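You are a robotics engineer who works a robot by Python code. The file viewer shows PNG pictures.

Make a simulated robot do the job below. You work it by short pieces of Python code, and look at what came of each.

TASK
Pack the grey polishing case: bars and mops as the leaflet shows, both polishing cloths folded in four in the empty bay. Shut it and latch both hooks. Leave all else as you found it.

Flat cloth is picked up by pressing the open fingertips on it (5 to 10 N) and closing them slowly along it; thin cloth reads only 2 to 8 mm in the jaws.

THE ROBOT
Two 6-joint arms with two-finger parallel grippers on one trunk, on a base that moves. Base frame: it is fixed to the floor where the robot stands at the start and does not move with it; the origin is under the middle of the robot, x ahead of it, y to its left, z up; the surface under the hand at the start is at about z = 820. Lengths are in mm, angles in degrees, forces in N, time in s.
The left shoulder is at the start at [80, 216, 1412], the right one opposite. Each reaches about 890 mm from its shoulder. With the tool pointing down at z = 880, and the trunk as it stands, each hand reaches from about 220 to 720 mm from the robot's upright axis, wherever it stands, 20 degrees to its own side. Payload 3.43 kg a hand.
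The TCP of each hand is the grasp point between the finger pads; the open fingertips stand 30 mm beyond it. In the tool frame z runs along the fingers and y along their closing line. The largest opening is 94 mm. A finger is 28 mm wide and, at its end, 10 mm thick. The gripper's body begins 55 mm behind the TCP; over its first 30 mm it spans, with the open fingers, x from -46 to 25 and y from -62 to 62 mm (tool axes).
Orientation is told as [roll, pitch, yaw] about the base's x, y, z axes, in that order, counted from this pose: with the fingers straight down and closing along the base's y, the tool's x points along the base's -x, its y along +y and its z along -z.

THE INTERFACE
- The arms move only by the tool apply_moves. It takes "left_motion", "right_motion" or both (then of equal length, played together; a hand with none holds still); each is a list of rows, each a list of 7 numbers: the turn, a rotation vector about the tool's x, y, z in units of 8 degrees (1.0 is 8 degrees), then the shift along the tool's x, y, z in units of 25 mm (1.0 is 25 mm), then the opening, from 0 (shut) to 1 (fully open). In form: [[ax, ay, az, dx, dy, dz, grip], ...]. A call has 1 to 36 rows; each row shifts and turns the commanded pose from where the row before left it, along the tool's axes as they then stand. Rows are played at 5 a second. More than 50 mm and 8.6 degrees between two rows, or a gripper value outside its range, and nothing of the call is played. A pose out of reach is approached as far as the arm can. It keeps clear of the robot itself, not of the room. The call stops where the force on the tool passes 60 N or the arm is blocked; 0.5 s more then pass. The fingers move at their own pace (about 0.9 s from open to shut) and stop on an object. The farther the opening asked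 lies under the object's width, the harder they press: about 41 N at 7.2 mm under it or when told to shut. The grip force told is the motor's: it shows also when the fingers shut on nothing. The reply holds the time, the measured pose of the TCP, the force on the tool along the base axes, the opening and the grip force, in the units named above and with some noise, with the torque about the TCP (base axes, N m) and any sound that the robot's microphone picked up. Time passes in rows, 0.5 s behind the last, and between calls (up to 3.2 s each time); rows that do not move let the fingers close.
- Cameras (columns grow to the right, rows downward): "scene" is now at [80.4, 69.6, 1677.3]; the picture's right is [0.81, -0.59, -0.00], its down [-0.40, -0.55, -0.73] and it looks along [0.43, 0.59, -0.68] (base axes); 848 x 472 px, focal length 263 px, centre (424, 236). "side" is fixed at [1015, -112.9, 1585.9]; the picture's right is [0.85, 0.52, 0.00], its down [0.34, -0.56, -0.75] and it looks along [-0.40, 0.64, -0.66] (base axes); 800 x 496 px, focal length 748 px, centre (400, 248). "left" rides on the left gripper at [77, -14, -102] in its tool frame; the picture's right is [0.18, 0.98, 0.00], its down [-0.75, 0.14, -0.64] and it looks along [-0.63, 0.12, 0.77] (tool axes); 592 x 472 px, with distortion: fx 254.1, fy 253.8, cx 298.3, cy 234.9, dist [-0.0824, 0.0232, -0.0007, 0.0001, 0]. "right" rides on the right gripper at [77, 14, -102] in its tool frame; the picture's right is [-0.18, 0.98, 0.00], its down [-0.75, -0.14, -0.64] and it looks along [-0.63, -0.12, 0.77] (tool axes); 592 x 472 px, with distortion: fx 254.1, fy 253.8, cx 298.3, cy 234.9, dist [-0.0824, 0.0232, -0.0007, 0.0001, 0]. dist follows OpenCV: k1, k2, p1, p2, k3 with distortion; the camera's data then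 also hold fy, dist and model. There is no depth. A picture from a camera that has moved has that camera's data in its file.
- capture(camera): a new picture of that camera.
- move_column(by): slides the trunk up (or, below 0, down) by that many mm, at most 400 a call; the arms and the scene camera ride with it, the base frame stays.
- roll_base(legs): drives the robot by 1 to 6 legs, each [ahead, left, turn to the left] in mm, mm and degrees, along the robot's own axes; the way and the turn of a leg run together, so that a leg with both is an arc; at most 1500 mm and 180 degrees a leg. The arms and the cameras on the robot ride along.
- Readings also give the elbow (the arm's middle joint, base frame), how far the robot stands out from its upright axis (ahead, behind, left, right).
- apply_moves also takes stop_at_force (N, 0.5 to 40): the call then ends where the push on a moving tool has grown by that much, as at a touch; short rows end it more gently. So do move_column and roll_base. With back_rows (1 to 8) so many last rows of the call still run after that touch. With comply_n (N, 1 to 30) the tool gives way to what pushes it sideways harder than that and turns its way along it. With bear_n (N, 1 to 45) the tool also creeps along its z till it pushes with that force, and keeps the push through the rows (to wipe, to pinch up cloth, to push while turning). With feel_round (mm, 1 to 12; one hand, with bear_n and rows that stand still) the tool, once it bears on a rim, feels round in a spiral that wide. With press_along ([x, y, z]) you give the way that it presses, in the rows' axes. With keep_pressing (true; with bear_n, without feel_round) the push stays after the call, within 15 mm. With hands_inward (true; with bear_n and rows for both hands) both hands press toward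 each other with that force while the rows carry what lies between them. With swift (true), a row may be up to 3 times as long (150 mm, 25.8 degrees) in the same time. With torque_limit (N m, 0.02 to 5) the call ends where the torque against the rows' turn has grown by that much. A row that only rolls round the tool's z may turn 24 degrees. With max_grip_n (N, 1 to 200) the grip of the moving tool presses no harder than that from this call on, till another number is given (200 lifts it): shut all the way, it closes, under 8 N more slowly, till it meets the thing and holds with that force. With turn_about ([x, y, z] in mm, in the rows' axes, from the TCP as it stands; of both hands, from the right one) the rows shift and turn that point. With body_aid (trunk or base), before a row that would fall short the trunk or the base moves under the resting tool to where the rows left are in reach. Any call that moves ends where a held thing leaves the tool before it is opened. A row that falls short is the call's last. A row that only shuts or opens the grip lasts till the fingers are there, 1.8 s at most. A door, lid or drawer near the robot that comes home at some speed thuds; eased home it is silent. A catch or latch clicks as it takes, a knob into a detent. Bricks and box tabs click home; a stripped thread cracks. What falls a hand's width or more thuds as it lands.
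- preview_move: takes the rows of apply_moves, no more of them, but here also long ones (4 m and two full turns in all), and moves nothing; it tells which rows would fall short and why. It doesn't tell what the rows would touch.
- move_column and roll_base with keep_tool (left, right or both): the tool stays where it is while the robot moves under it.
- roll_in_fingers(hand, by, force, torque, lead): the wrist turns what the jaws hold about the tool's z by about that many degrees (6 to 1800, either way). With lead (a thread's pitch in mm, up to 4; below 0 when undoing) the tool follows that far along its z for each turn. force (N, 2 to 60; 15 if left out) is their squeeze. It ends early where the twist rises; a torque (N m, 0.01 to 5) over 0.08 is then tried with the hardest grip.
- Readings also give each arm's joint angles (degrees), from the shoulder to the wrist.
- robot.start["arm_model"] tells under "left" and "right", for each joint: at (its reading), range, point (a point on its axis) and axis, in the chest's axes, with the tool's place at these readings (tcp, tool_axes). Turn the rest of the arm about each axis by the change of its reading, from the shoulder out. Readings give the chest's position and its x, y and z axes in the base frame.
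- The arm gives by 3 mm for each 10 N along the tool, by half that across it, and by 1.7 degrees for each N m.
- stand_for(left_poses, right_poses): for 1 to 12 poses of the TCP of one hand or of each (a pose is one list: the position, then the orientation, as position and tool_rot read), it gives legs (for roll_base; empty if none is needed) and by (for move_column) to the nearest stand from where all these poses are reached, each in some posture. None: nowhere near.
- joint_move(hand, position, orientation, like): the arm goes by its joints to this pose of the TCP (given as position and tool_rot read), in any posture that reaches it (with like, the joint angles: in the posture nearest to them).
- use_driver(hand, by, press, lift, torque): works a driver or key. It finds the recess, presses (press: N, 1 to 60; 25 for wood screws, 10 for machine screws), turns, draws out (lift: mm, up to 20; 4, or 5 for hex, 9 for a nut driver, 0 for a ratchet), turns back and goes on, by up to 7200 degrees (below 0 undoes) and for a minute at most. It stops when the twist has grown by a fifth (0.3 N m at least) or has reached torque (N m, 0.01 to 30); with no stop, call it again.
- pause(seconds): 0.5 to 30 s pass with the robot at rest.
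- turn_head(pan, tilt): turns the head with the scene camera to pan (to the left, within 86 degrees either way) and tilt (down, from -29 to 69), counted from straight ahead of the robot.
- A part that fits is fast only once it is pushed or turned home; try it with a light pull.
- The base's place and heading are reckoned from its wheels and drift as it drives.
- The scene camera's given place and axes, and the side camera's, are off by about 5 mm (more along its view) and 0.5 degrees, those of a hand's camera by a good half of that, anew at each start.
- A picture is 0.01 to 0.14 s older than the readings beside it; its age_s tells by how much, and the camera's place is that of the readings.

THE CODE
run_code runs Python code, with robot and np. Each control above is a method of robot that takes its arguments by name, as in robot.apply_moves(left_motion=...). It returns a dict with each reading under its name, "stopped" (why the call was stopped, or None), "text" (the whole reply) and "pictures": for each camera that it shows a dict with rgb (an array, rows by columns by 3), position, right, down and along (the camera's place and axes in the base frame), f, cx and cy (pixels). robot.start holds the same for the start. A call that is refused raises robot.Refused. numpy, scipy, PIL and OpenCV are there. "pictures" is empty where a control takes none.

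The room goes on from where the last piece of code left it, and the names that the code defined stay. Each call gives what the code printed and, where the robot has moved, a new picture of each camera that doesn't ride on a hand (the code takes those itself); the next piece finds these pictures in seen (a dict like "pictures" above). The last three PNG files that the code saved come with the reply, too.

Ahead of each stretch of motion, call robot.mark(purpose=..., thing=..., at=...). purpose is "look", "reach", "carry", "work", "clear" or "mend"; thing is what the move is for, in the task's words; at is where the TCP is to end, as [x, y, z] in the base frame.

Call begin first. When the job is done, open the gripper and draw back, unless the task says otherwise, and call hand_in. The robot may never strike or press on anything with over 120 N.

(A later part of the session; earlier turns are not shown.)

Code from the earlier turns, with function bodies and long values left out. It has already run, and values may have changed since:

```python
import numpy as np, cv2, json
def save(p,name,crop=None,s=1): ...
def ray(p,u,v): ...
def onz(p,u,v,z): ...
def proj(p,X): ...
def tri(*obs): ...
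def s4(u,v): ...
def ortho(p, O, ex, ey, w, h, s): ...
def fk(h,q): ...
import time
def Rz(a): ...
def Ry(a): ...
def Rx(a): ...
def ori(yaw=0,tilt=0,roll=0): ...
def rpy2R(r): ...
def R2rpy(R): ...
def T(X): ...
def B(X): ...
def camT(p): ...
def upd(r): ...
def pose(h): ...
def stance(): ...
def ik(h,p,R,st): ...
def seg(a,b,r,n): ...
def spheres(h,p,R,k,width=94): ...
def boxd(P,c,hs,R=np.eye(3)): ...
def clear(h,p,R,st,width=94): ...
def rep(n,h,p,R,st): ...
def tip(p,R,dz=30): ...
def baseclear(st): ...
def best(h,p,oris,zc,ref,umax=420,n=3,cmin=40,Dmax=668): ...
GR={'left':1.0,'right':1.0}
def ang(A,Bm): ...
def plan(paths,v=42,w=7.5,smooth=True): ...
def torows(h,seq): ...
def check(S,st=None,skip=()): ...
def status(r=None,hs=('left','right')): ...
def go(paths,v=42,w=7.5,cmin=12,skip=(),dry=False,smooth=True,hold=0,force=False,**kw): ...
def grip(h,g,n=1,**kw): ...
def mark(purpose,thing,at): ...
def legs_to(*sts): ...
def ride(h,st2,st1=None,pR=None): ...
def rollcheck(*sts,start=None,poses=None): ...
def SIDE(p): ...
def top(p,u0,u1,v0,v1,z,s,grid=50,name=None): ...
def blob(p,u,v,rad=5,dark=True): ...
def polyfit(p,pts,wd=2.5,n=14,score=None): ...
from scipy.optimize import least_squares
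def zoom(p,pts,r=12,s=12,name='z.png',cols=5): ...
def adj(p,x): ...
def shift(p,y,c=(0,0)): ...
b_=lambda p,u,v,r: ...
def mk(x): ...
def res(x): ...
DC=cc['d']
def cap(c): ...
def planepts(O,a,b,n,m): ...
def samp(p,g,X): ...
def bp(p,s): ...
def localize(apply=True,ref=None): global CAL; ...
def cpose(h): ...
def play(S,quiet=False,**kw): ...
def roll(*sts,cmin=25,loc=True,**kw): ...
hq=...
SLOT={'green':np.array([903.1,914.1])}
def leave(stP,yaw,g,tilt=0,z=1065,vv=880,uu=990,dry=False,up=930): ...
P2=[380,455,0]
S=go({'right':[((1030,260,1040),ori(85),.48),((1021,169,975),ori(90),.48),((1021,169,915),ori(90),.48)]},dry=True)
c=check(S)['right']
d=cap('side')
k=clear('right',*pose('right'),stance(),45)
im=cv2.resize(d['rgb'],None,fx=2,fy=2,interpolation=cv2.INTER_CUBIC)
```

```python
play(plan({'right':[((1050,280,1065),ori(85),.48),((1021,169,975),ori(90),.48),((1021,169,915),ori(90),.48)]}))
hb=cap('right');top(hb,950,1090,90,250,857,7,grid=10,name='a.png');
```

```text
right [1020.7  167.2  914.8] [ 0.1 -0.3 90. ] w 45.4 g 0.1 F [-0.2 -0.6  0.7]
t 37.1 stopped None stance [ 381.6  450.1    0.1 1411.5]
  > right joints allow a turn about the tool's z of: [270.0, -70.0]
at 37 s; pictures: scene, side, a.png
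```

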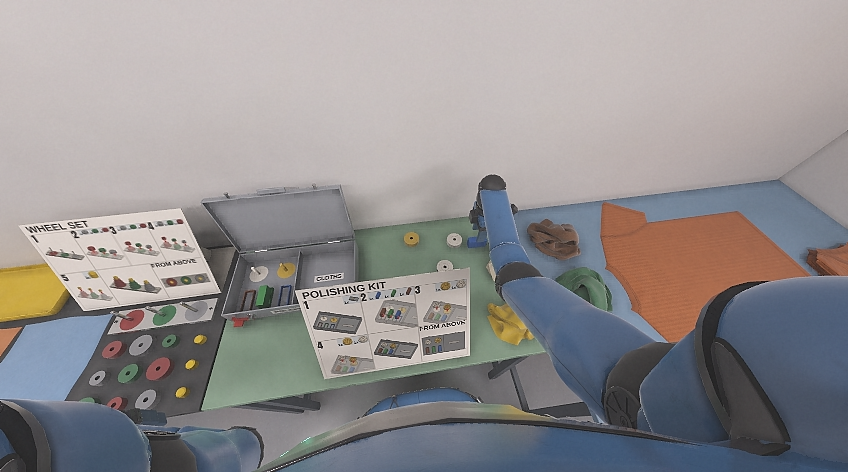

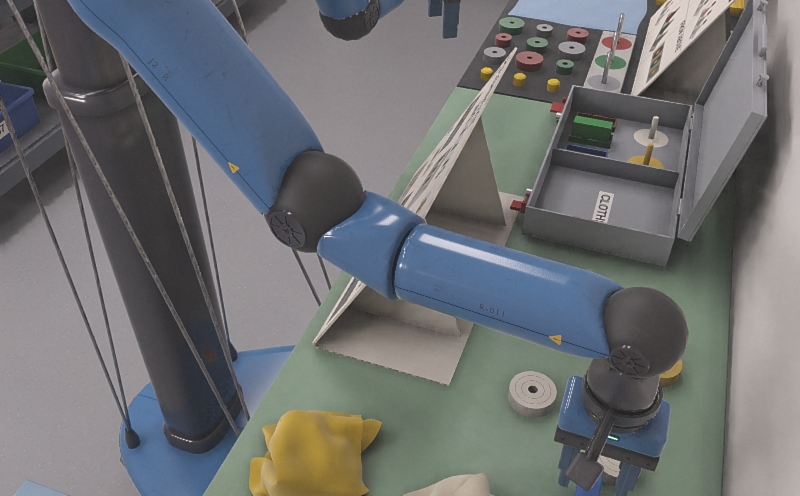

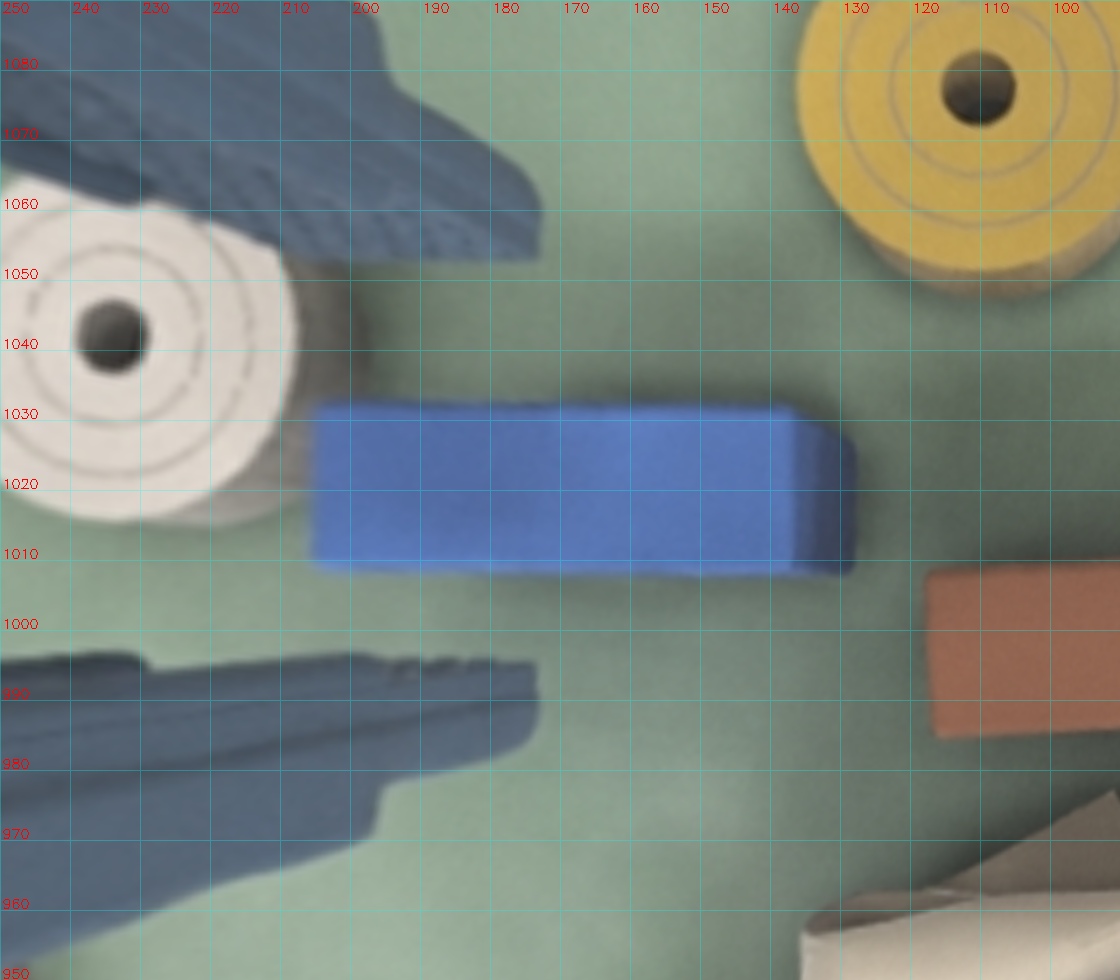

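```python
def to_case(thing,target,Q,mid,yaw0,tilt=0,yaw1=.5,hover=None,dry=False,cy=20,cz=1065,cu=990):
    c,R=cpose('right');pc,Rc=ride('right',stance(),Q,(np.array([cu,Q[1]+cy,cz]),ori(yaw1,tilt)))
    paths={'right':[((c[0]+2,c[1],c[2]+45),R,0),(mid,ori((yaw0+yaw1)/2,tilt),0),(pc,Rc,0)]}
    S=plan(paths);ck=check(S)['right'];rc=rollcheck(Q,poses={'right':(pc,Rc)});print(ck,rc)
    if dry: return
    assert not ck['bad'] and ck['clear'][0]>=25 and rc['right'][0]>=30 and rc['base']>=5
    mark("carry",thing,target);play(S,quiet=True);roll(Q)
r=go({'right':[((1020.2,171,869),ori(89.6),.45)]},v=20,quiet=True)
r=grip('right',0,max_grip_n=25)
Q2=[340,860,0]
rep('blue','right',(903.6,856.4,875),ori(.5),Q2+[1411])
to_case("blue bar",[903.6,856.4,875],Q2,(1050,250,1055),89.6)
S=go({'right':[((935,865,975),ori(.5),0),((*SLOT['blue'],935),ori(.5),0),((*SLOT['blue'],897),ori(.5),0,22)]},v=38,dry=True)
if check(S)['right']['clear'][0]>=25:
    play(S);h_=cap('right');top(h_,845,965,810,970,838,8,grid=10,name='a.png');print(h_['position'])
```

```text
right [1019.6  169.6  868.8] [-0.1 -0.3 89.5] w 23.4 g 23.4 F [ 0.1 -1.   0.6]
t 40.0 stopped None stance [ 381.5  450.     0.1 1411.5]
  > right joints allow a turn about the tool's z of: [260.0, -70.0]
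blue right ok D624 [-24.  29.   0.  61.  -0. -91.  23.] [('leaflet', 39), ('lid', 126)]
{'rows': 15, 'clear': (38, 'leaflet', 4), 'D': 651, 'bad': []} {'base': 25, 'left': (204, 'leaflet'), 'right': (51, 'lid')}
rollcheck {'base': 25, 'left': (203, 'leaflet'), 'right': (52, 'lid')}
drift [-0.65, -4.52, -0.21] corr 0.71
left [ 517.3 1480.   949.6] [-0.1 -0.1 34.5] w 94.0 g 0.0 F [-0.8 -0.8  1.4]
right [ 989.4  868.5 1065.5] [-0.1  0.   0.4] w 23.4 g 23.7 F [ 0.4 -0.9 -0.2]
t 47.1 stopped None stance [ 340.1  853.6   -0.3 1411.4]
check {'right': {'rows': 8, 'clear': (39, 'leaflet', 7), 'D': 629, 'bad': []}}
right [903.7 855.4 897.1] [0.  0.  0.4] w 23.4 g 23.4 F [ 0.8 -0.7  1.1]
t 49.3 stopped None stance [ 339.9  852.5   -0.3 1411.5]
  > right joints allow a turn about the tool's z of: [140.0, -190.0]
[827.8 870.  999.7]
at 49 s; pictures: scene, side, a.png
```

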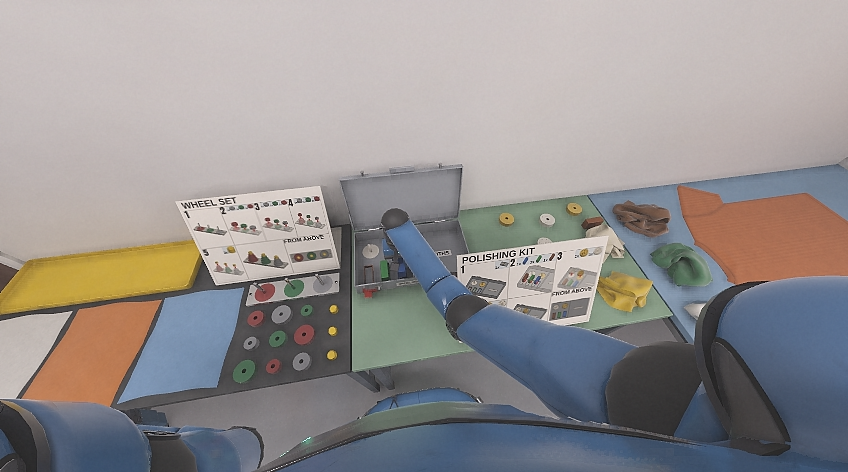

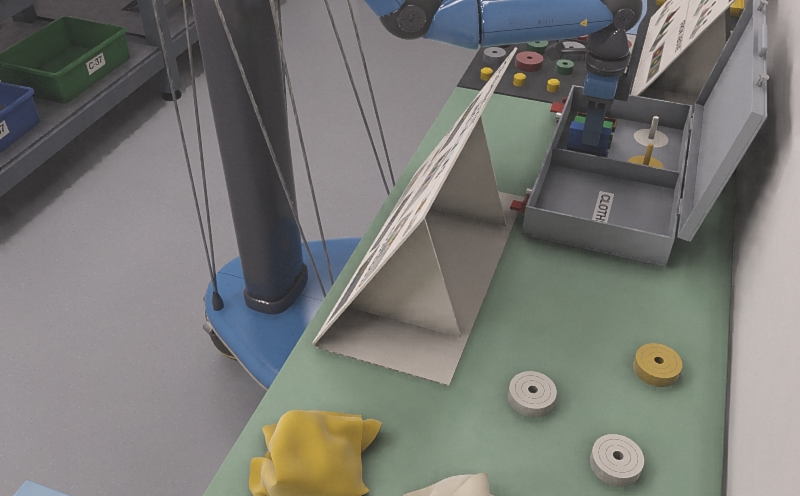

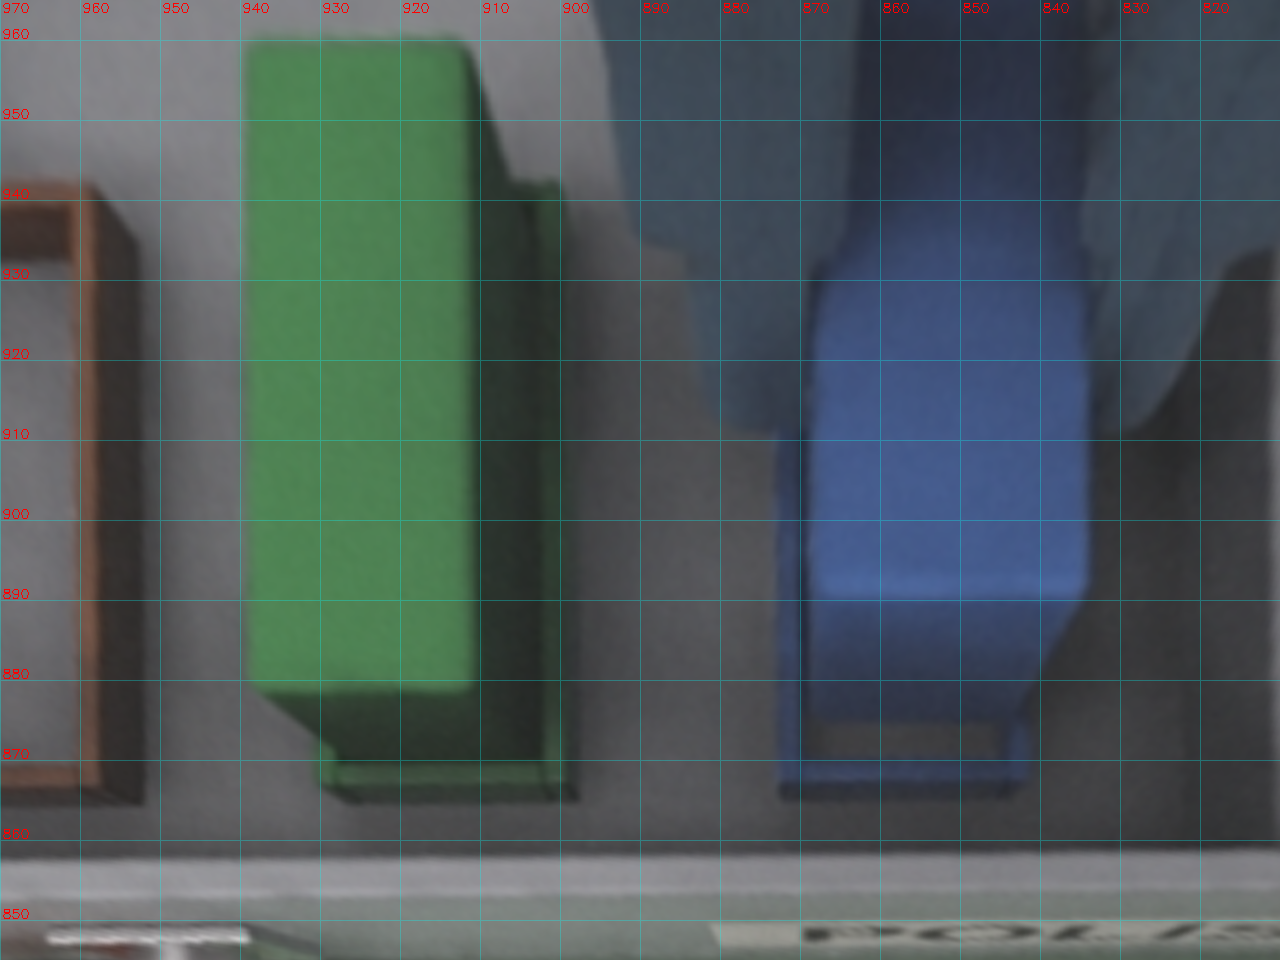

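```python
def lower(du,dv,z1,z2,f=7,v=4):
    c,R=cpose('right')
    return go({'right':[((c[0]+du,c[1]+dv,z1),R,0),((c[0]+du,c[1]+dv,z2),R,0)]},v=v,stop_at_force=f)
r=lower(-1.1,.6,891,870)
h_=cap('right');top(h_,845,965,810,970,838,8,grid=10,name='a.png');
```

```text
right [902.9 856.4 874.9] [-0.2 -0.3  0.5] w 23.4 g 23.5 F [ 1.7 -1.2  3.1]
t 51.7 stopped stopped in row 9 (right hand): the force on the tool changed by as much as was asked; the commanded pose now lies on the row's line, as far along as the tool got stance [ 339.6  852.3   -0.3 1411.4]
  > right joints allow a turn about the tool's z of: [140.0, -190.0]
  > stopped in row 9 (right hand): the force on the tool changed by as much as was asked; the commanded pose now lies on the row's line, as far along as the tool got
at 52 s; pictures: scene, side, a.png
```

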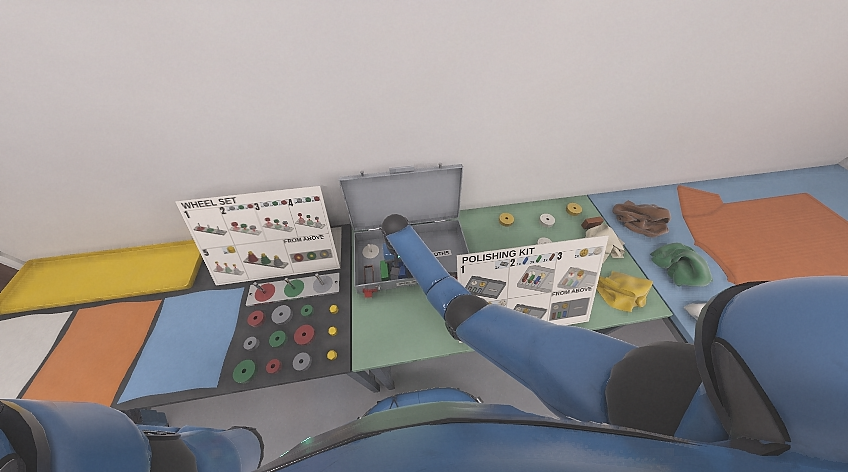

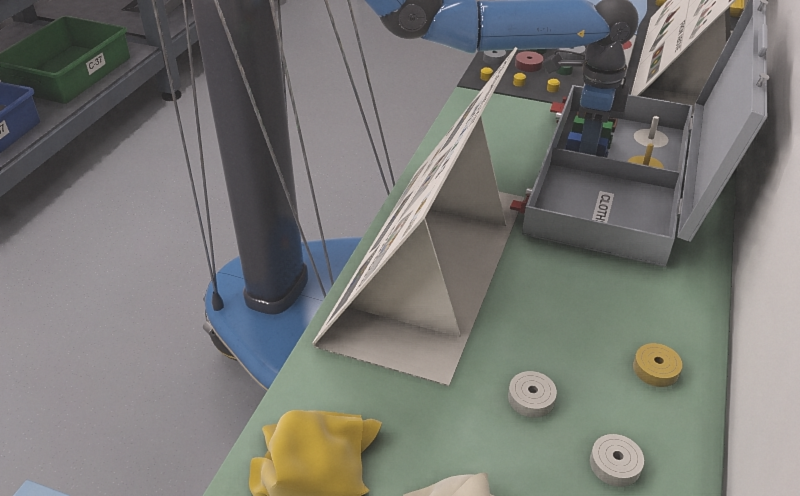

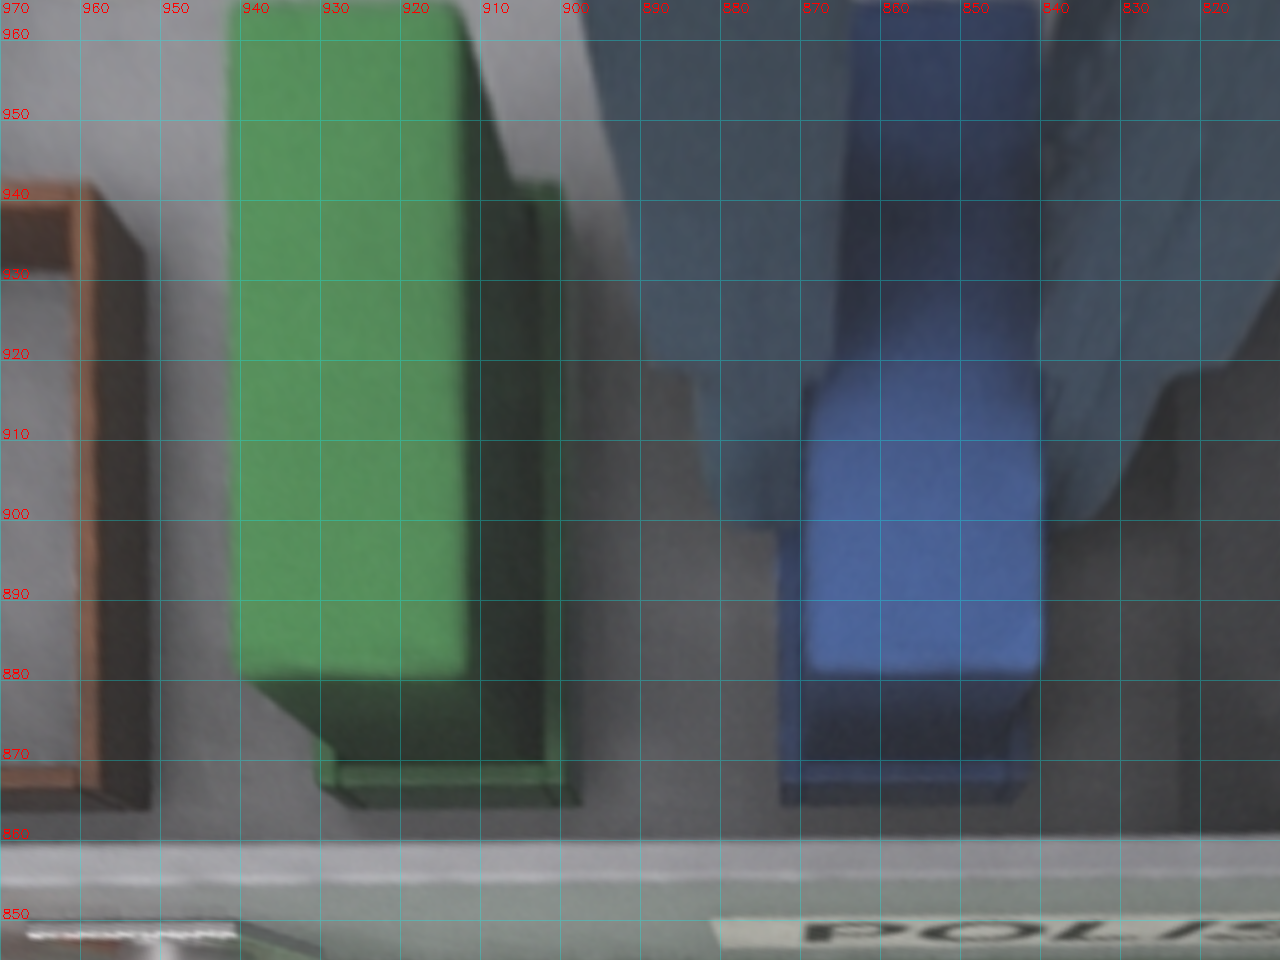

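```python
P3=[375,450,0]
rep('brown','right',(998,83,869),ori(92.6),P3+[1411])
mark("clear","blue bar",[975,880,1065])
grip('right',.36)
leave(P3,60,.44,uu=975)
mark("reach","brown bar",[998,83,869])
r=roll(P3)
S=go({'right':[((1045,260,1065),ori(85),.44),((1000,90,985),ori(92.6),.44),((998.2,83,925),ori(92.6),.44)]},dry=True)
c=check(S)['right']
if not c['bad'] and c['clear'][0]>=25:
    play(S);hb=cap('right');top(hb,930,1070,10,170,857,7,grid=10,name='a.png');save(hb,'b.png',None,2)
```

```text
brown right ok D657 [  16.   38.    0.   45.   -0.  -83. -108.] [('leaflet', 101), ('wall', 101)]
right [902.7 855.5 875. ] [-0.2 -0.3  0.4] w 33.4 g 0.2 F [-0.  -0.6  1.3]
t 53.2 stopped None stance [ 339.8  852.5   -0.3 1411.5]
  > right joints allow a turn about the tool's z of: [140.0, -190.0]
check {'right': {'rows': 12, 'clear': (38, 'leaflet', 0), 'D': 622, 'bad': []}}
{'base': 26, 'left': (208, 'leaflet'), 'right': (47, 'lid')}
rollcheck {'base': 26, 'left': (208, 'leaflet'), 'right': (46, 'lid')}
drift [-1.63, 5.6, -0.26] corr 0.95
left [ 553.2 1060.4  950.9] [ 0.  -0.1 34.5] w 94.0 g 0.1 F [-1.  -0.1  1.4]
right [1011.6  455.9 1064. ] [ 0.3 -0.1 59.9] w 40.4 g 0.1 F [ 0.2 -0.8 -0.4]
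t 59.6 stopped None stance [ 376.2  432.9   -0.2 1411.5]
check {'right': {'rows': 13, 'clear': (40, 'leaflet', 3), 'D': 626, 'bad': []}}
right [997.5  84.  924.6] [-0.1  0.  92.6] w 40.4 g 0.1 F [ 0.7 -0.7  1.8]
t 62.5 stopped None stance [ 376.   434.5   -0.2 1411.5]
  > right joints allow a turn about the tool's z of: [270.0, -60.0]
at 62 s; pictures: scene, side, a.png, b.png
```

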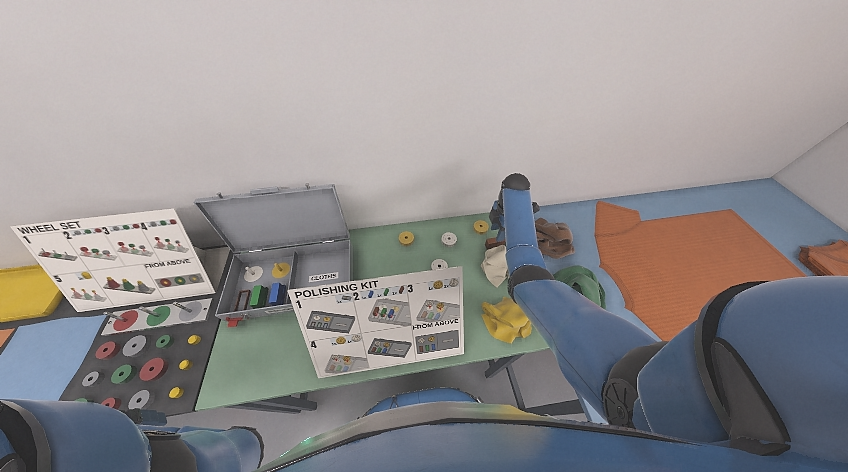

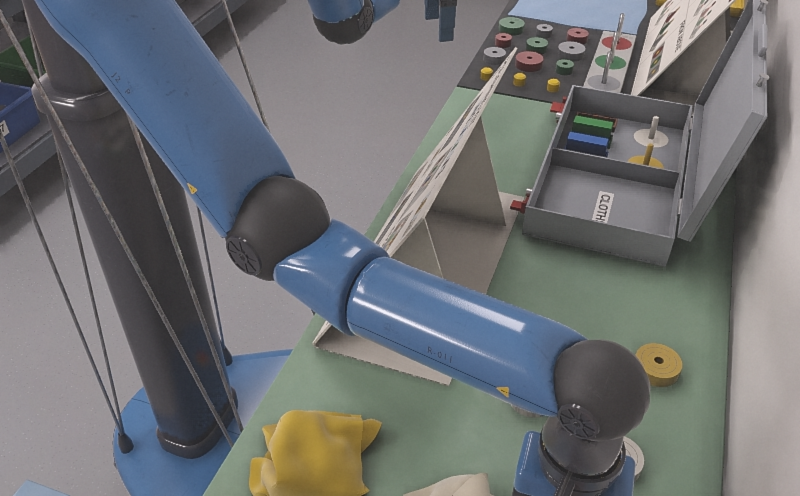

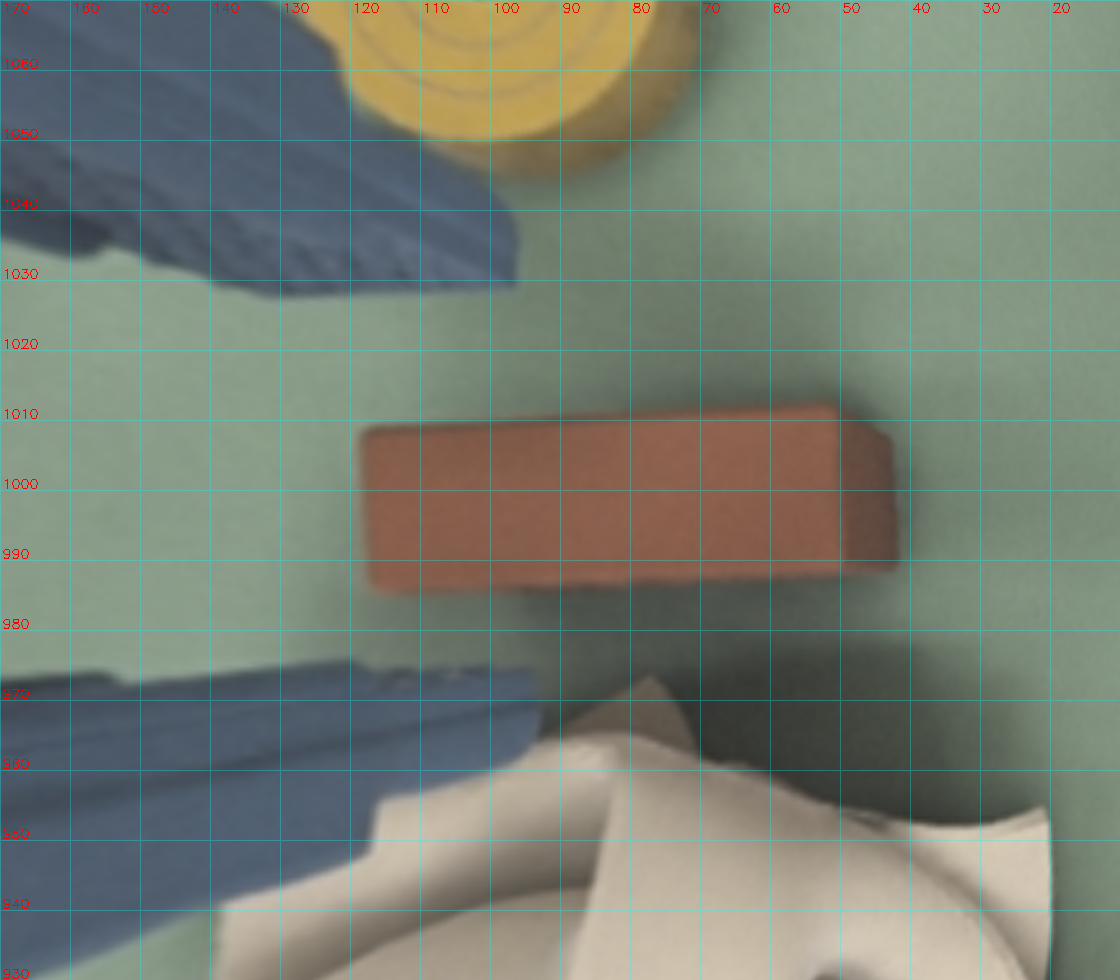

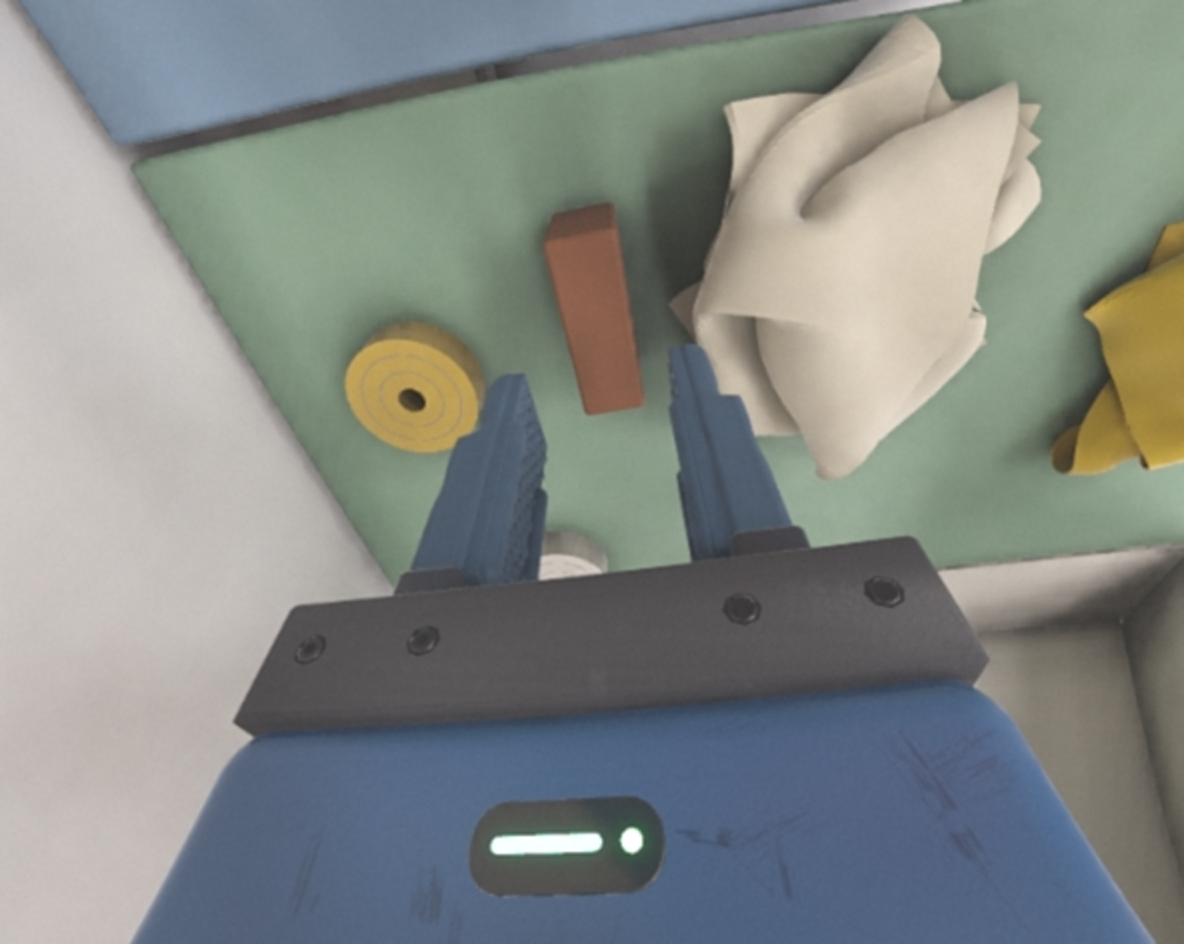

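```python
HB=hb
c,_=cpose('right');p,_=pose('right');o=c-p
r=go({'right':[((998.7+o[0],84+o[1],869),ori(92.6),.42)]},v=22,quiet=True)
r=grip('right',0,max_grip_n=25)
Q3=[345,855,0]
rep('brown','right',(902.6,971.8,875),ori(.5),Q3+[1411])
to_case("brown bar",[902.6,971.8,875],Q3,(1045,230,1055),92.6,cy=50,cu=980)
S=go({'right':[((925,960,975),ori(.5),0),((*SLOT['brown'],935),ori(.5),0),((*SLOT['brown'],897),ori(.5),0,22)]},v=38,dry=True)
if check(S)['right']['clear'][0]>=25:
    play(S);h_=cap('right');top(h_,845,965,890,1050,838,8,grid=10,name='a.png');print(h_['position'])
```

```text
right [999.1  84.3 869.7] [-0.1  0.1 92.5] w 23.4 g 23.4 F [-0.3 -0.1  0.3]
t 65.1 stopped None stance [ 375.8  434.6   -0.2 1411.5]
  > right joints allow a turn about the tool's z of: [270.0, -60.0]
brown right ok D670 [-35.  44.   0.  36.  -0. -80.  34.] [('leaflet2', 64), ('leaflet', 108)]
{'rows': 16, 'clear': (36, 'leaflet', 10), 'D': 650, 'bad': []} {'base': 22, 'left': (203, 'leaflet'), 'right': (60, 'leaflet')}
rollcheck {'base': 22, 'left': (203, 'leaflet'), 'right': (61, 'leaflet')}
drift [-1.88, -3.31, -0.23] corr 0.72
left [ 517.1 1501.   949.3] [-0.2  0.  34.8] w 94.0 g 0.2 F [0.1 0.1 1.6]
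right [ 977.5  925.3 1065.1] [-0.2  0.2  0.6] w 23.4 g 23.5 F [ 1.1 -0.4 -0.2]
t 72.1 stopped None stance [ 343.   873.9    0.  1411.5]
check {'right': {'rows': 8, 'clear': (87, 'leaflet2', 7), 'D': 651, 'bad': []}}
right [902.3 970.4 897.3] [-0.1  0.2  0.6] w 23.4 g 22.8 F [ 1.  -0.2 -0.8]
t 74.0 stopped None stance [ 343.1  871.8    0.  1411.5]
  > right joints allow a turn about the tool's z of: [140.0, -200.0]
[ 826.6  984.7 1000.2]
at 74 s; pictures: scene, side, a.png
```

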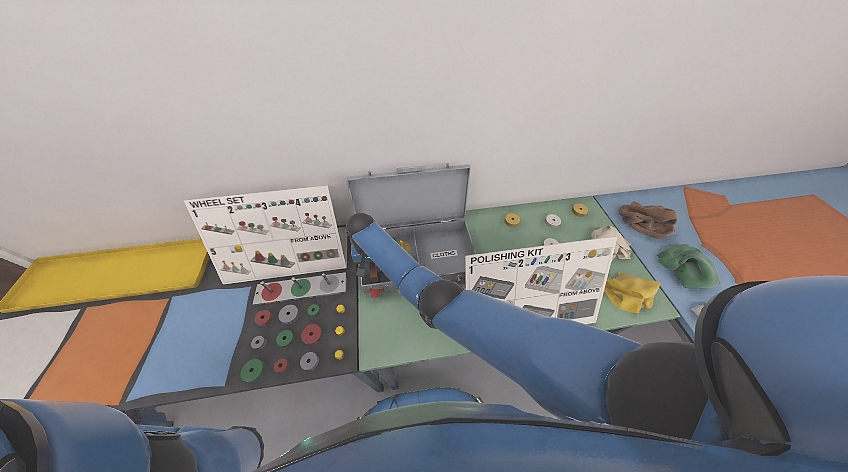

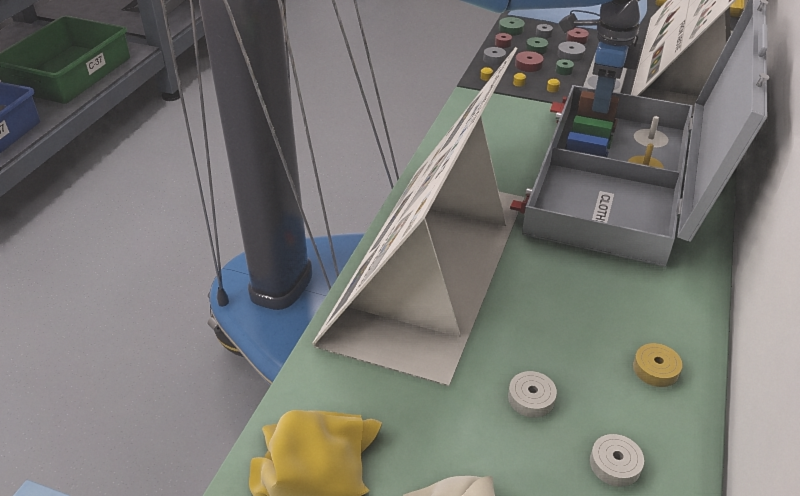

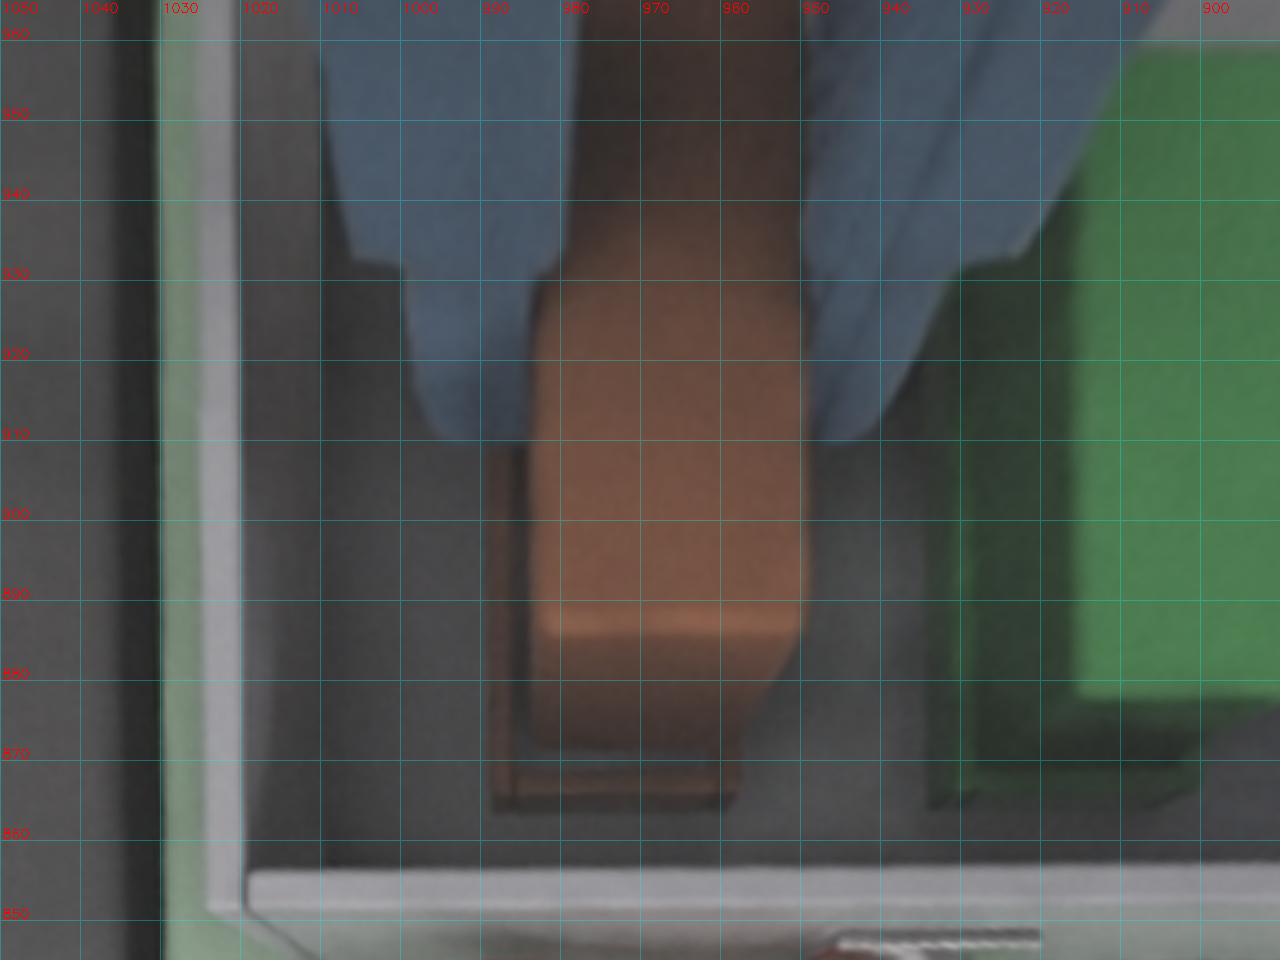

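```python
r=lower(.1,1.6,891,870)
h_=cap('right');top(h_,845,965,890,1050,838,8,grid=10,name='a.png');
print('white peg',onz(hq,*blob(hq,385,116.5,4,dark=False)[1:],868), onz(DC,657.3,117.2,868))
```

```text
right [903.4 972.6 875.8] [-0.1  0.1  0.6] w 23.4 g 23.1 F [2.  0.4 1.3]
t 76.4 stopped stopped in row 9 (right hand): the force on the tool changed by as much as was asked; the commanded pose now lies on the row's line, as far along as the tool got stance [ 342.8  871.5    0.  1411.4]
  > right joints allow a turn about the tool's z of: [140.0, -200.0]
  > stopped in row 9 (right hand): the force on the tool changed by as much as was asked; the commanded pose now lies on the row's line, as far along as the tool got
white peg [1008.7  965.4  868. ] [1007.8  969.1  868. ]
at 76 s; pictures: scene, side, a.png
```

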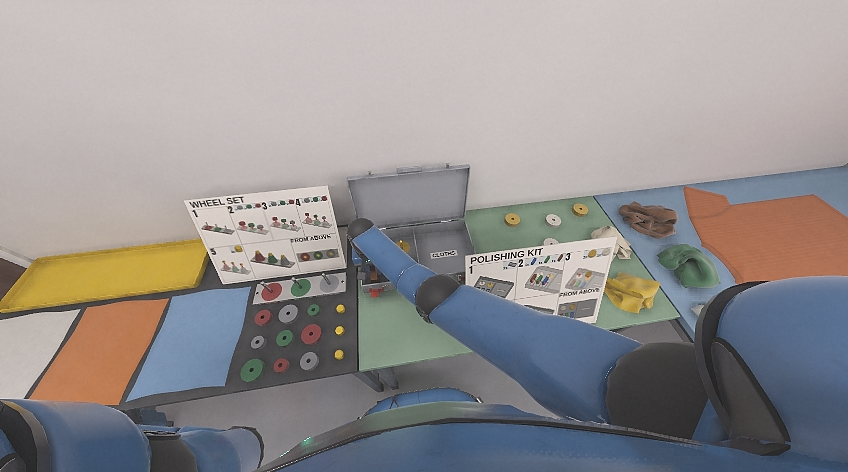

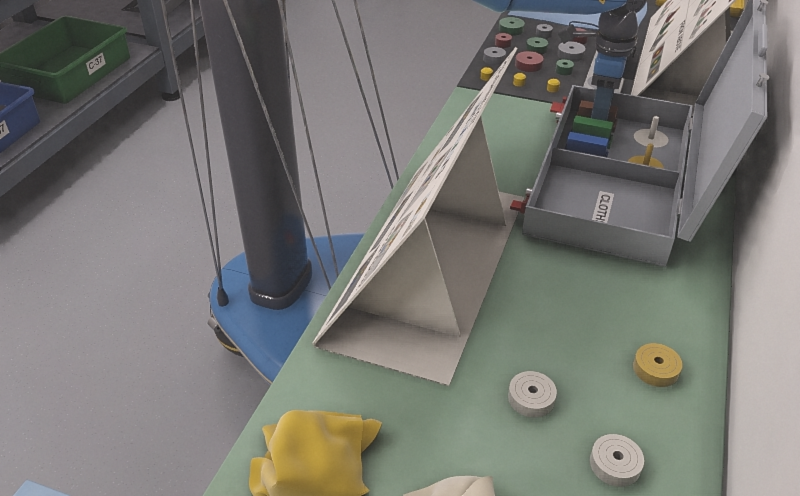

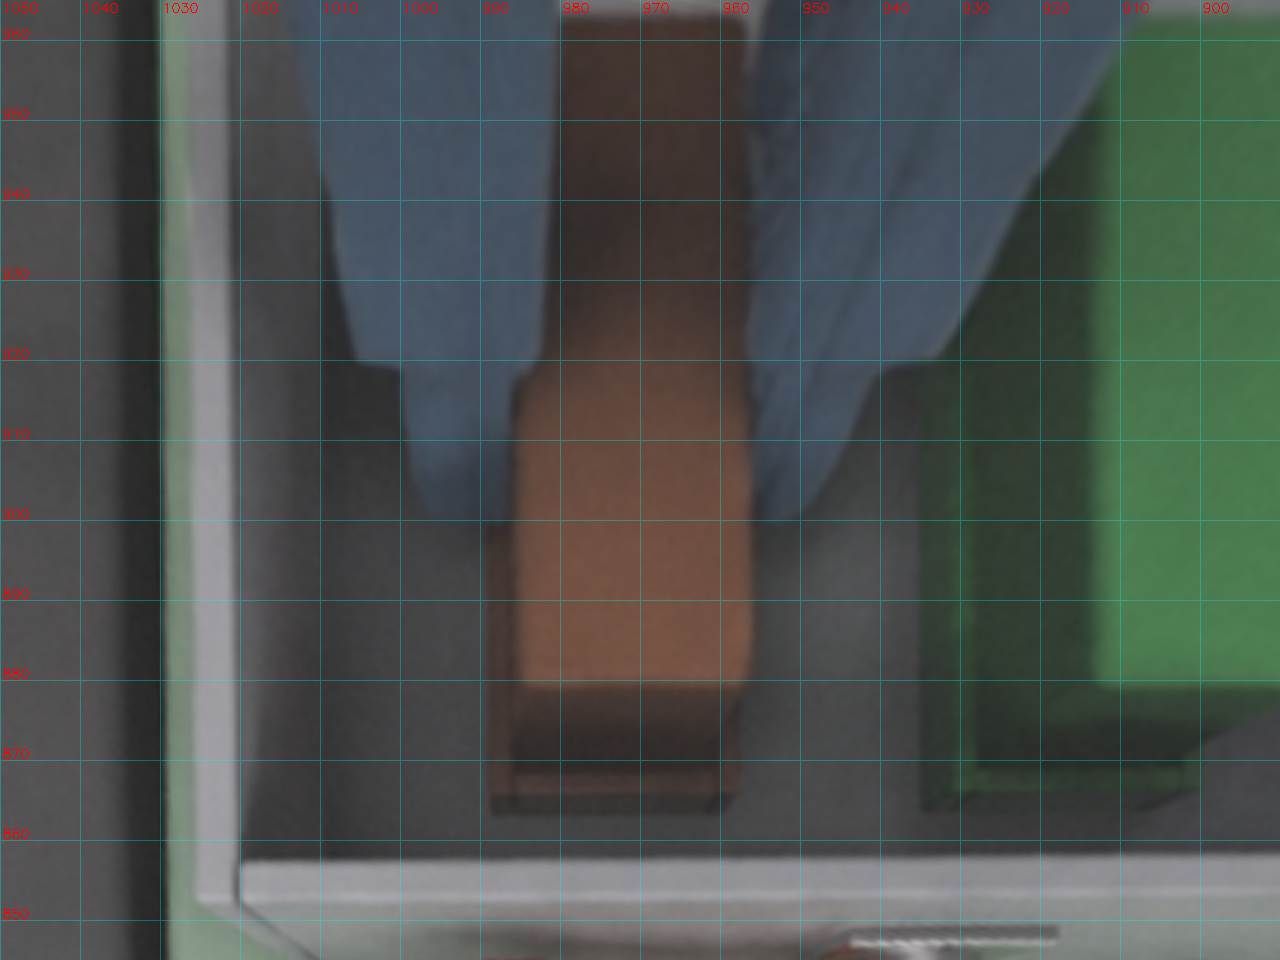

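```python
def spheres(h,p,R,k,width=94):
    sg=-1 if h=='left' else 1
    f=(k['W']-k['E2'])/np.linalg.norm(k['W']-k['E2']);e=k['E2']+45*f
    arm=np.r_[seg(k['S'],k['E'],52,10),seg(k['E'],e,44,4),seg(e,k['W'],41,14),seg(k['W'],k['W']+70*R[:,2],38,4)]
    t=[[x,y,z,16] for x in(-30,9) for y in(-48,-24,0,24,48) for z in(-71,-95,-118)]
    t+=[[77,sg*14,-102,22],[88,sg*14,-116,20],[50,sg*10,-135,16]]
    t+=[[x,s*(width/2+7),z,9] for s in(-1,1) for z in(-45,-25,-5,10,22) for x in(-6,6)]
    t=np.array(t,float);t[:,:3]=t[:,:3]@R.T+p
    return np.r_[arm,t]
PEG={'white':np.array([1008.7,965.]),'yellow':np.array([1009.5,871.])}
t0=time.time()
for n,p,o in [('w2',(1046,250.5,825),[(45,15),(70,15)]),('y1',(1074.5,414,825),[(45,15),(70,15),(90,15)]),('w1',(932,310,825),[(70,15),(90,15)]),('y2',(1086,112,825),[(0,15),(30,15)])]:
    print(n,best('right',p,o,1411,(345,900,0),cmin=32,n=3,Dmax=672))
def bestQ(p,o):
    out=[]
    for u in range(320,421,20):
      for v in range(740,1040,20):
        for a in range(0,26,5):
            st=[u,v,a,1411]
            if baseclear(st)<15: continue
            R=ori(*o);k=ik('right',tip(p,R),R,st)
            if k is None or not k['ok'] or k['D']>668: continue
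            k=clear('right',tip(p,R),R,st,64);c=min(b for a_,b in k['c'].items() if a_!='lid')
            if c>=32: out.append((round(np.hypot(u-390,v-380)+4*abs(a)),st,round(k['D']),round(c),round(k['c']['lid'])))
    return sorted(out)[:3]
for n,o in [('white',(45,15)),('yellow',(65,15)),('yellow',(0,15))]: print(n,o,bestQ((*PEG[n],832),o))
print(time.time()-t0)
```

```text
w2 [(441, [380, 460, 0, 1411], (70, 15), 672, 39), (457, [420, 480, -10, 1411], (70, 15), 672, 35), (458, [400, 460, -5, 1411], (70, 15), 671, 40)]
y1 []
w1 [(541, [380, 360, 0, 1411], (90, 15), 603, 32), (543, [400, 360, 0, 1411], (90, 15), 587, 34), (545, [420, 360, 0, 1411], (90, 15), 572, 36)]
y2 [(363, [420, 560, 5, 1411], (0, 15), 666, 33), (368, [420, 540, 0, 1411], (0, 15), 671, 51), (374, [400, 560, 10, 1411], (0, 15), 671, 37)]
white (45, 15) [(480, [380, 800, 15, 1411], 652, 33, 14), (481, [360, 780, 20, 1411], 659, 33, 14), (481, [360, 800, 15, 1411], 666, 43, 14)]
yellow (65, 15) [(602, [340, 960, 5, 1411], 653, 37, 5), (602, [340, 980, 0, 1411], 667, 43, 5), (604, [320, 940, 10, 1411], 656, 33, 5)]
yellow (0, 15) [(501, [360, 860, 5, 1411], 642, 32, 46), (503, [340, 860, 5, 1411], 658, 37, 46), (505, [320, 840, 10, 1411], 663, 35, 46)]
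5.669842481613159
at 76 s; pictures: none, as the robot has not moved
```

```python
for n,o in [('white',(0,15)),('white',(0,20)),('yellow',(0,20)),('yellow',(0,10))]: print(n,o,bestQ((*PEG[n],832),o))
out=[]
p=(1074.5,414,826)
for zc in(1411,1460,1500):
  for u in range(360,461,20):
    for v in range(300,480,20):
      for a in range(-10,41,5):
        st=[u,v,a,zc]
        if baseclear(st)<12: continue
        for o in [(0,10),(45,10),(70,10),(45,20),(70,20),(90,20)]:
            R=ori(*o);k=ik('right',tip(p,R),R,st)
            if k is None or not k['ok'] or k['D']>674: continue
            k=clear('right',tip(p,R),R,st);out.append((round(min(k['c'].values())),st,o,round(k['D'])))
for zc in(1411,1460,1500): print(sorted([o for o in out if o[1][3]==zc],reverse=True)[:6])
```

```text
white (0, 15) [(440, [400, 740, 20, 1411], 666, 40, 46), (460, [380, 740, 25, 1411], 661, 40, 46), (460, [380, 760, 20, 1411], 667, 51, 46)]
white (0, 20) [(440, [400, 740, 20, 1411], 658, 34, 53), (440, [400, 760, 15, 1411], 663, 45, 53), (460, [380, 740, 25, 1411], 653, 38, 53)]
yellow (0, 20) [(483, [340, 840, 5, 1411], 653, 32, 53), (483, [340, 860, 0, 1411], 663, 42, 53), (501, [360, 860, 5, 1411], 631, 33, 53)]
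yellow (0, 10) [(501, [360, 860, 5, 1411], 655, 33, 37), (521, [360, 880, 5, 1411], 649, 40, 37), (522, [340, 880, 5, 1411], 665, 44, 37)]
[(26, [460, 340, 5, 1411], (90, 20), 663), (26, [440, 360, 5, 1411], (90, 20), 673), (26, [440, 340, 10, 1411], (90, 20), 662), (26, [420, 360, 10, 1411], (90, 20), 673), (26, [420, 320, 15, 1411], (90, 20), 667), (26, [420, 300, 20, 1411], (90, 20), 658)]
[(36, [440, 320, 15, 1460], (0, 10), 674), (32, [460, 360, 5, 1460], (45, 10), 674), (32, [440, 360, 10, 1460], (45, 10), 672), (32, [440, 360, 10, 1460], (0, 10), 674), (32, [440, 320, 15, 1460], (45, 10), 671), (31, [420, 320, 20, 1460], (0, 10), 672)]
[(49, [460, 320, 20, 1500], (0, 10), 670), (44, [440, 320, 25, 1500], (0, 10), 668), (44, [400, 340, 30, 1500], (0, 10), 673), (43, [460, 360, 15, 1500], (0, 10), 670), (42, [380, 340, 35, 1500], (0, 10), 674), (40, [460, 400, 10, 1500], (0, 10), 671)]
at 76 s; pictures: none, as the robot has not moved
```

```python
def rob(st,x,y,z): return np.r_[Rz(st[2])[:2,:2]@np.array([x,y])+np.array(st[:2]),z]
def leave(stP,yaw,g,tilt=15,xyz=(630,20,1060),dry=False,up=935,updir=None):
    c,R=cpose('right');st=stance();pc=rob(st,*xyz);Rc=ori(yaw,tilt)
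    first=np.array([c[0],c[1],up]) if updir is None else c+updir
    S=plan({'right':[(first,R,GR['right']),(pc,Rc,g)]});ck=check(S)['right'];rc=rollcheck(stP,poses={'right':(pc,Rc)});print(ck,rc)
    ok=not ck['bad'] and ck['clear'][0]>=22 and rc['right'][0]>=30 and rc['base']>=5
    if dry: return ok
    assert ok;play(S,quiet=True)
P4=[385,440,0];Rm=ori(60,15)
rep('w2','right',tip((1046,250.5,825),Rm),Rm,P4+[1411])
ok=leave(P4,45,.8,dry=True)
hov=tip((1046,250.5,875),Rm)
st=P4+[1411];S=None
for wp in [(1040,300,1040),(1055,300,1040)]:
    print([clear('right',np.array(rob(st,630,20,1060))*(1-f)+np.array(wp)*f,ori(45+15*f,15),st)['c']['leaflet'] for f in(0,.5,1)],[clear('right',hov*f+np.array(wp)*(1-f),Rm,st)['c']['leaflet'] for f in(.3,.6,1)])
```

```text
w2 right ok D658 [  3.  36.   0.  44.  14. -74. -66.] [('leaflet', 38), ('wall', 60)]
{'rows': 10, 'clear': (63, 'leaflet', 9), 'D': 659, 'bad': []} {'base': 21, 'left': (198, 'leaflet'), 'right': (27, 'leaflet')}
[26.497768016687658, 17.056594879965438, 31.79908783097973] [29.09188095382352, 30.34692226857213, 38.662954405397045]
[26.497768016687658, 19.75213156125578, 38.60057932992248] [31.836819608472865, 32.348639957327265, 38.662954405397045]
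at 76 s; pictures: none, as the robot has not moved
```

```python
CARRY=(635,20,1100)
assert leave(P4,45,.8,xyz=CARRY,dry=True)
mark("clear","brown bar",rob(stance(),*CARRY))
grip('right',.38)
leave(P4,45,.8,xyz=CARRY)
mark("reach","white mop",tip((1046,250.5,825),Rm))
r=roll(P4)
S=go({'right':[((1055,300,1050),Rm,.8),(hov,Rm,.8)]},dry=True)
c=check(S)['right']
if not c['bad'] and c['clear'][0]>=25:
    play(S);hb=cap('right');top(hb,990,1110,190,310,836,8,grid=10,name='a.png')
def hole(p,X,z,rad=None):
    u,v=proj(p,[X[0],X[1],z])[0];dist=(np.array([X[0],X[1],z])-p['position'])@p['along']
    rad=rad or int(11*p['f']/dist);o=blob(p,u,v,rad);o=blob(p,o[1],o[2],int(rad*.8));return onz(*o,z)
def rim(p,X,z,r0=29.3,wd=4,a0=0,a1=360,n=72):
    """fit a circle of the edge near radius r0 about X on the plane z"""
    from scipy.ndimage import map_coordinates
    im=cv2.GaussianBlur(p['rgb'].astype('f4'),(0,0),.6);c=np.array(X[:2],float)
    for it in range(3):
        E=[];rs=np.arange(r0-wd,r0+wd,.1)
        for a in np.radians(np.linspace(a0,a1,n,endpoint=False)):
            q=np.c_[c[0]+rs*np.cos(a),c[1]+rs*np.sin(a),np.full(len(rs),z)];uv=proj(p,q)
            col=np.stack([map_coordinates(im[...,k],[uv[:,1],uv[:,0]],order=1,mode='nearest') for k in range(3)],1)
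            g=np.linalg.norm(col[6:]-col[:-6],axis=1);E.append(q[3+g.argmax(),:2])
        E=np.array(E);o=least_squares(lambda x:np.linalg.norm(E-x[:2],axis=1)-x[2],[*c,r0],loss='cauchy',f_scale=.25);c=o.x[:2];wd=max(1.5,wd*.6)
    return o.x,int((np.abs(o.fun)<.4).sum())
X=hole(hb,(1046,250.5),836);print(X,rim(hb,X,836))
```

```text
{'rows': 10, 'clear': (74, 'lid', 9), 'D': 659, 'bad': []} {'base': 21, 'left': (198, 'leaflet'), 'right': (45, 'leaflet')}
right [902.3 971.8 875.2] [-0.1  0.1  0.6] w 35.4 g 0.0 F [1.6 0.7 0.3]
t 77.2 stopped None stance [ 342.9  871.5    0.1 1411.4]
  > right joints allow a turn about the tool's z of: [140.0, -200.0]
{'rows': 10, 'clear': (74, 'lid', 9), 'D': 658, 'bad': []} {'base': 21, 'left': (198, 'leaflet'), 'right': (45, 'leaflet')}
rollcheck {'base': 21, 'left': (198, 'leaflet'), 'right': (45, 'leaflet')}
drift [0.18, 1.37, -0.15] corr 0.94
left [ 565.5 1056.8  950.6] [-0.1 -0.1 34.1] w 94.0 g 0.1 F [-1.5  0.7  0.3]
right [1017.8  442.6 1099.9] [  0.1 -15.2  44.1] w 76.4 g 0.0 F [ 0.9 -0.6  0.2]
t 83.1 stopped None stance [ 382.7  431.3   -0.8 1411.5]
check {'right': {'rows': 10, 'clear': (34, 'leaflet', 2), 'D': 637, 'bad': []}}
right [1042.1  244.2  904.2] [  0.1 -14.9  59.9] w 76.4 g 0.2 F [ 0.6 -0.6  1.4]
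t 85.5 stopped None stance [ 382.7  432.5   -0.7 1411.5]
  > right joints allow a turn about the tool's z of: [230.0, -110.0]
[1048.4  251.3  836. ] (array([1049.3,  251.9,   29.8]), 70)
at 85 s; pictures: scene, side, a.png
```

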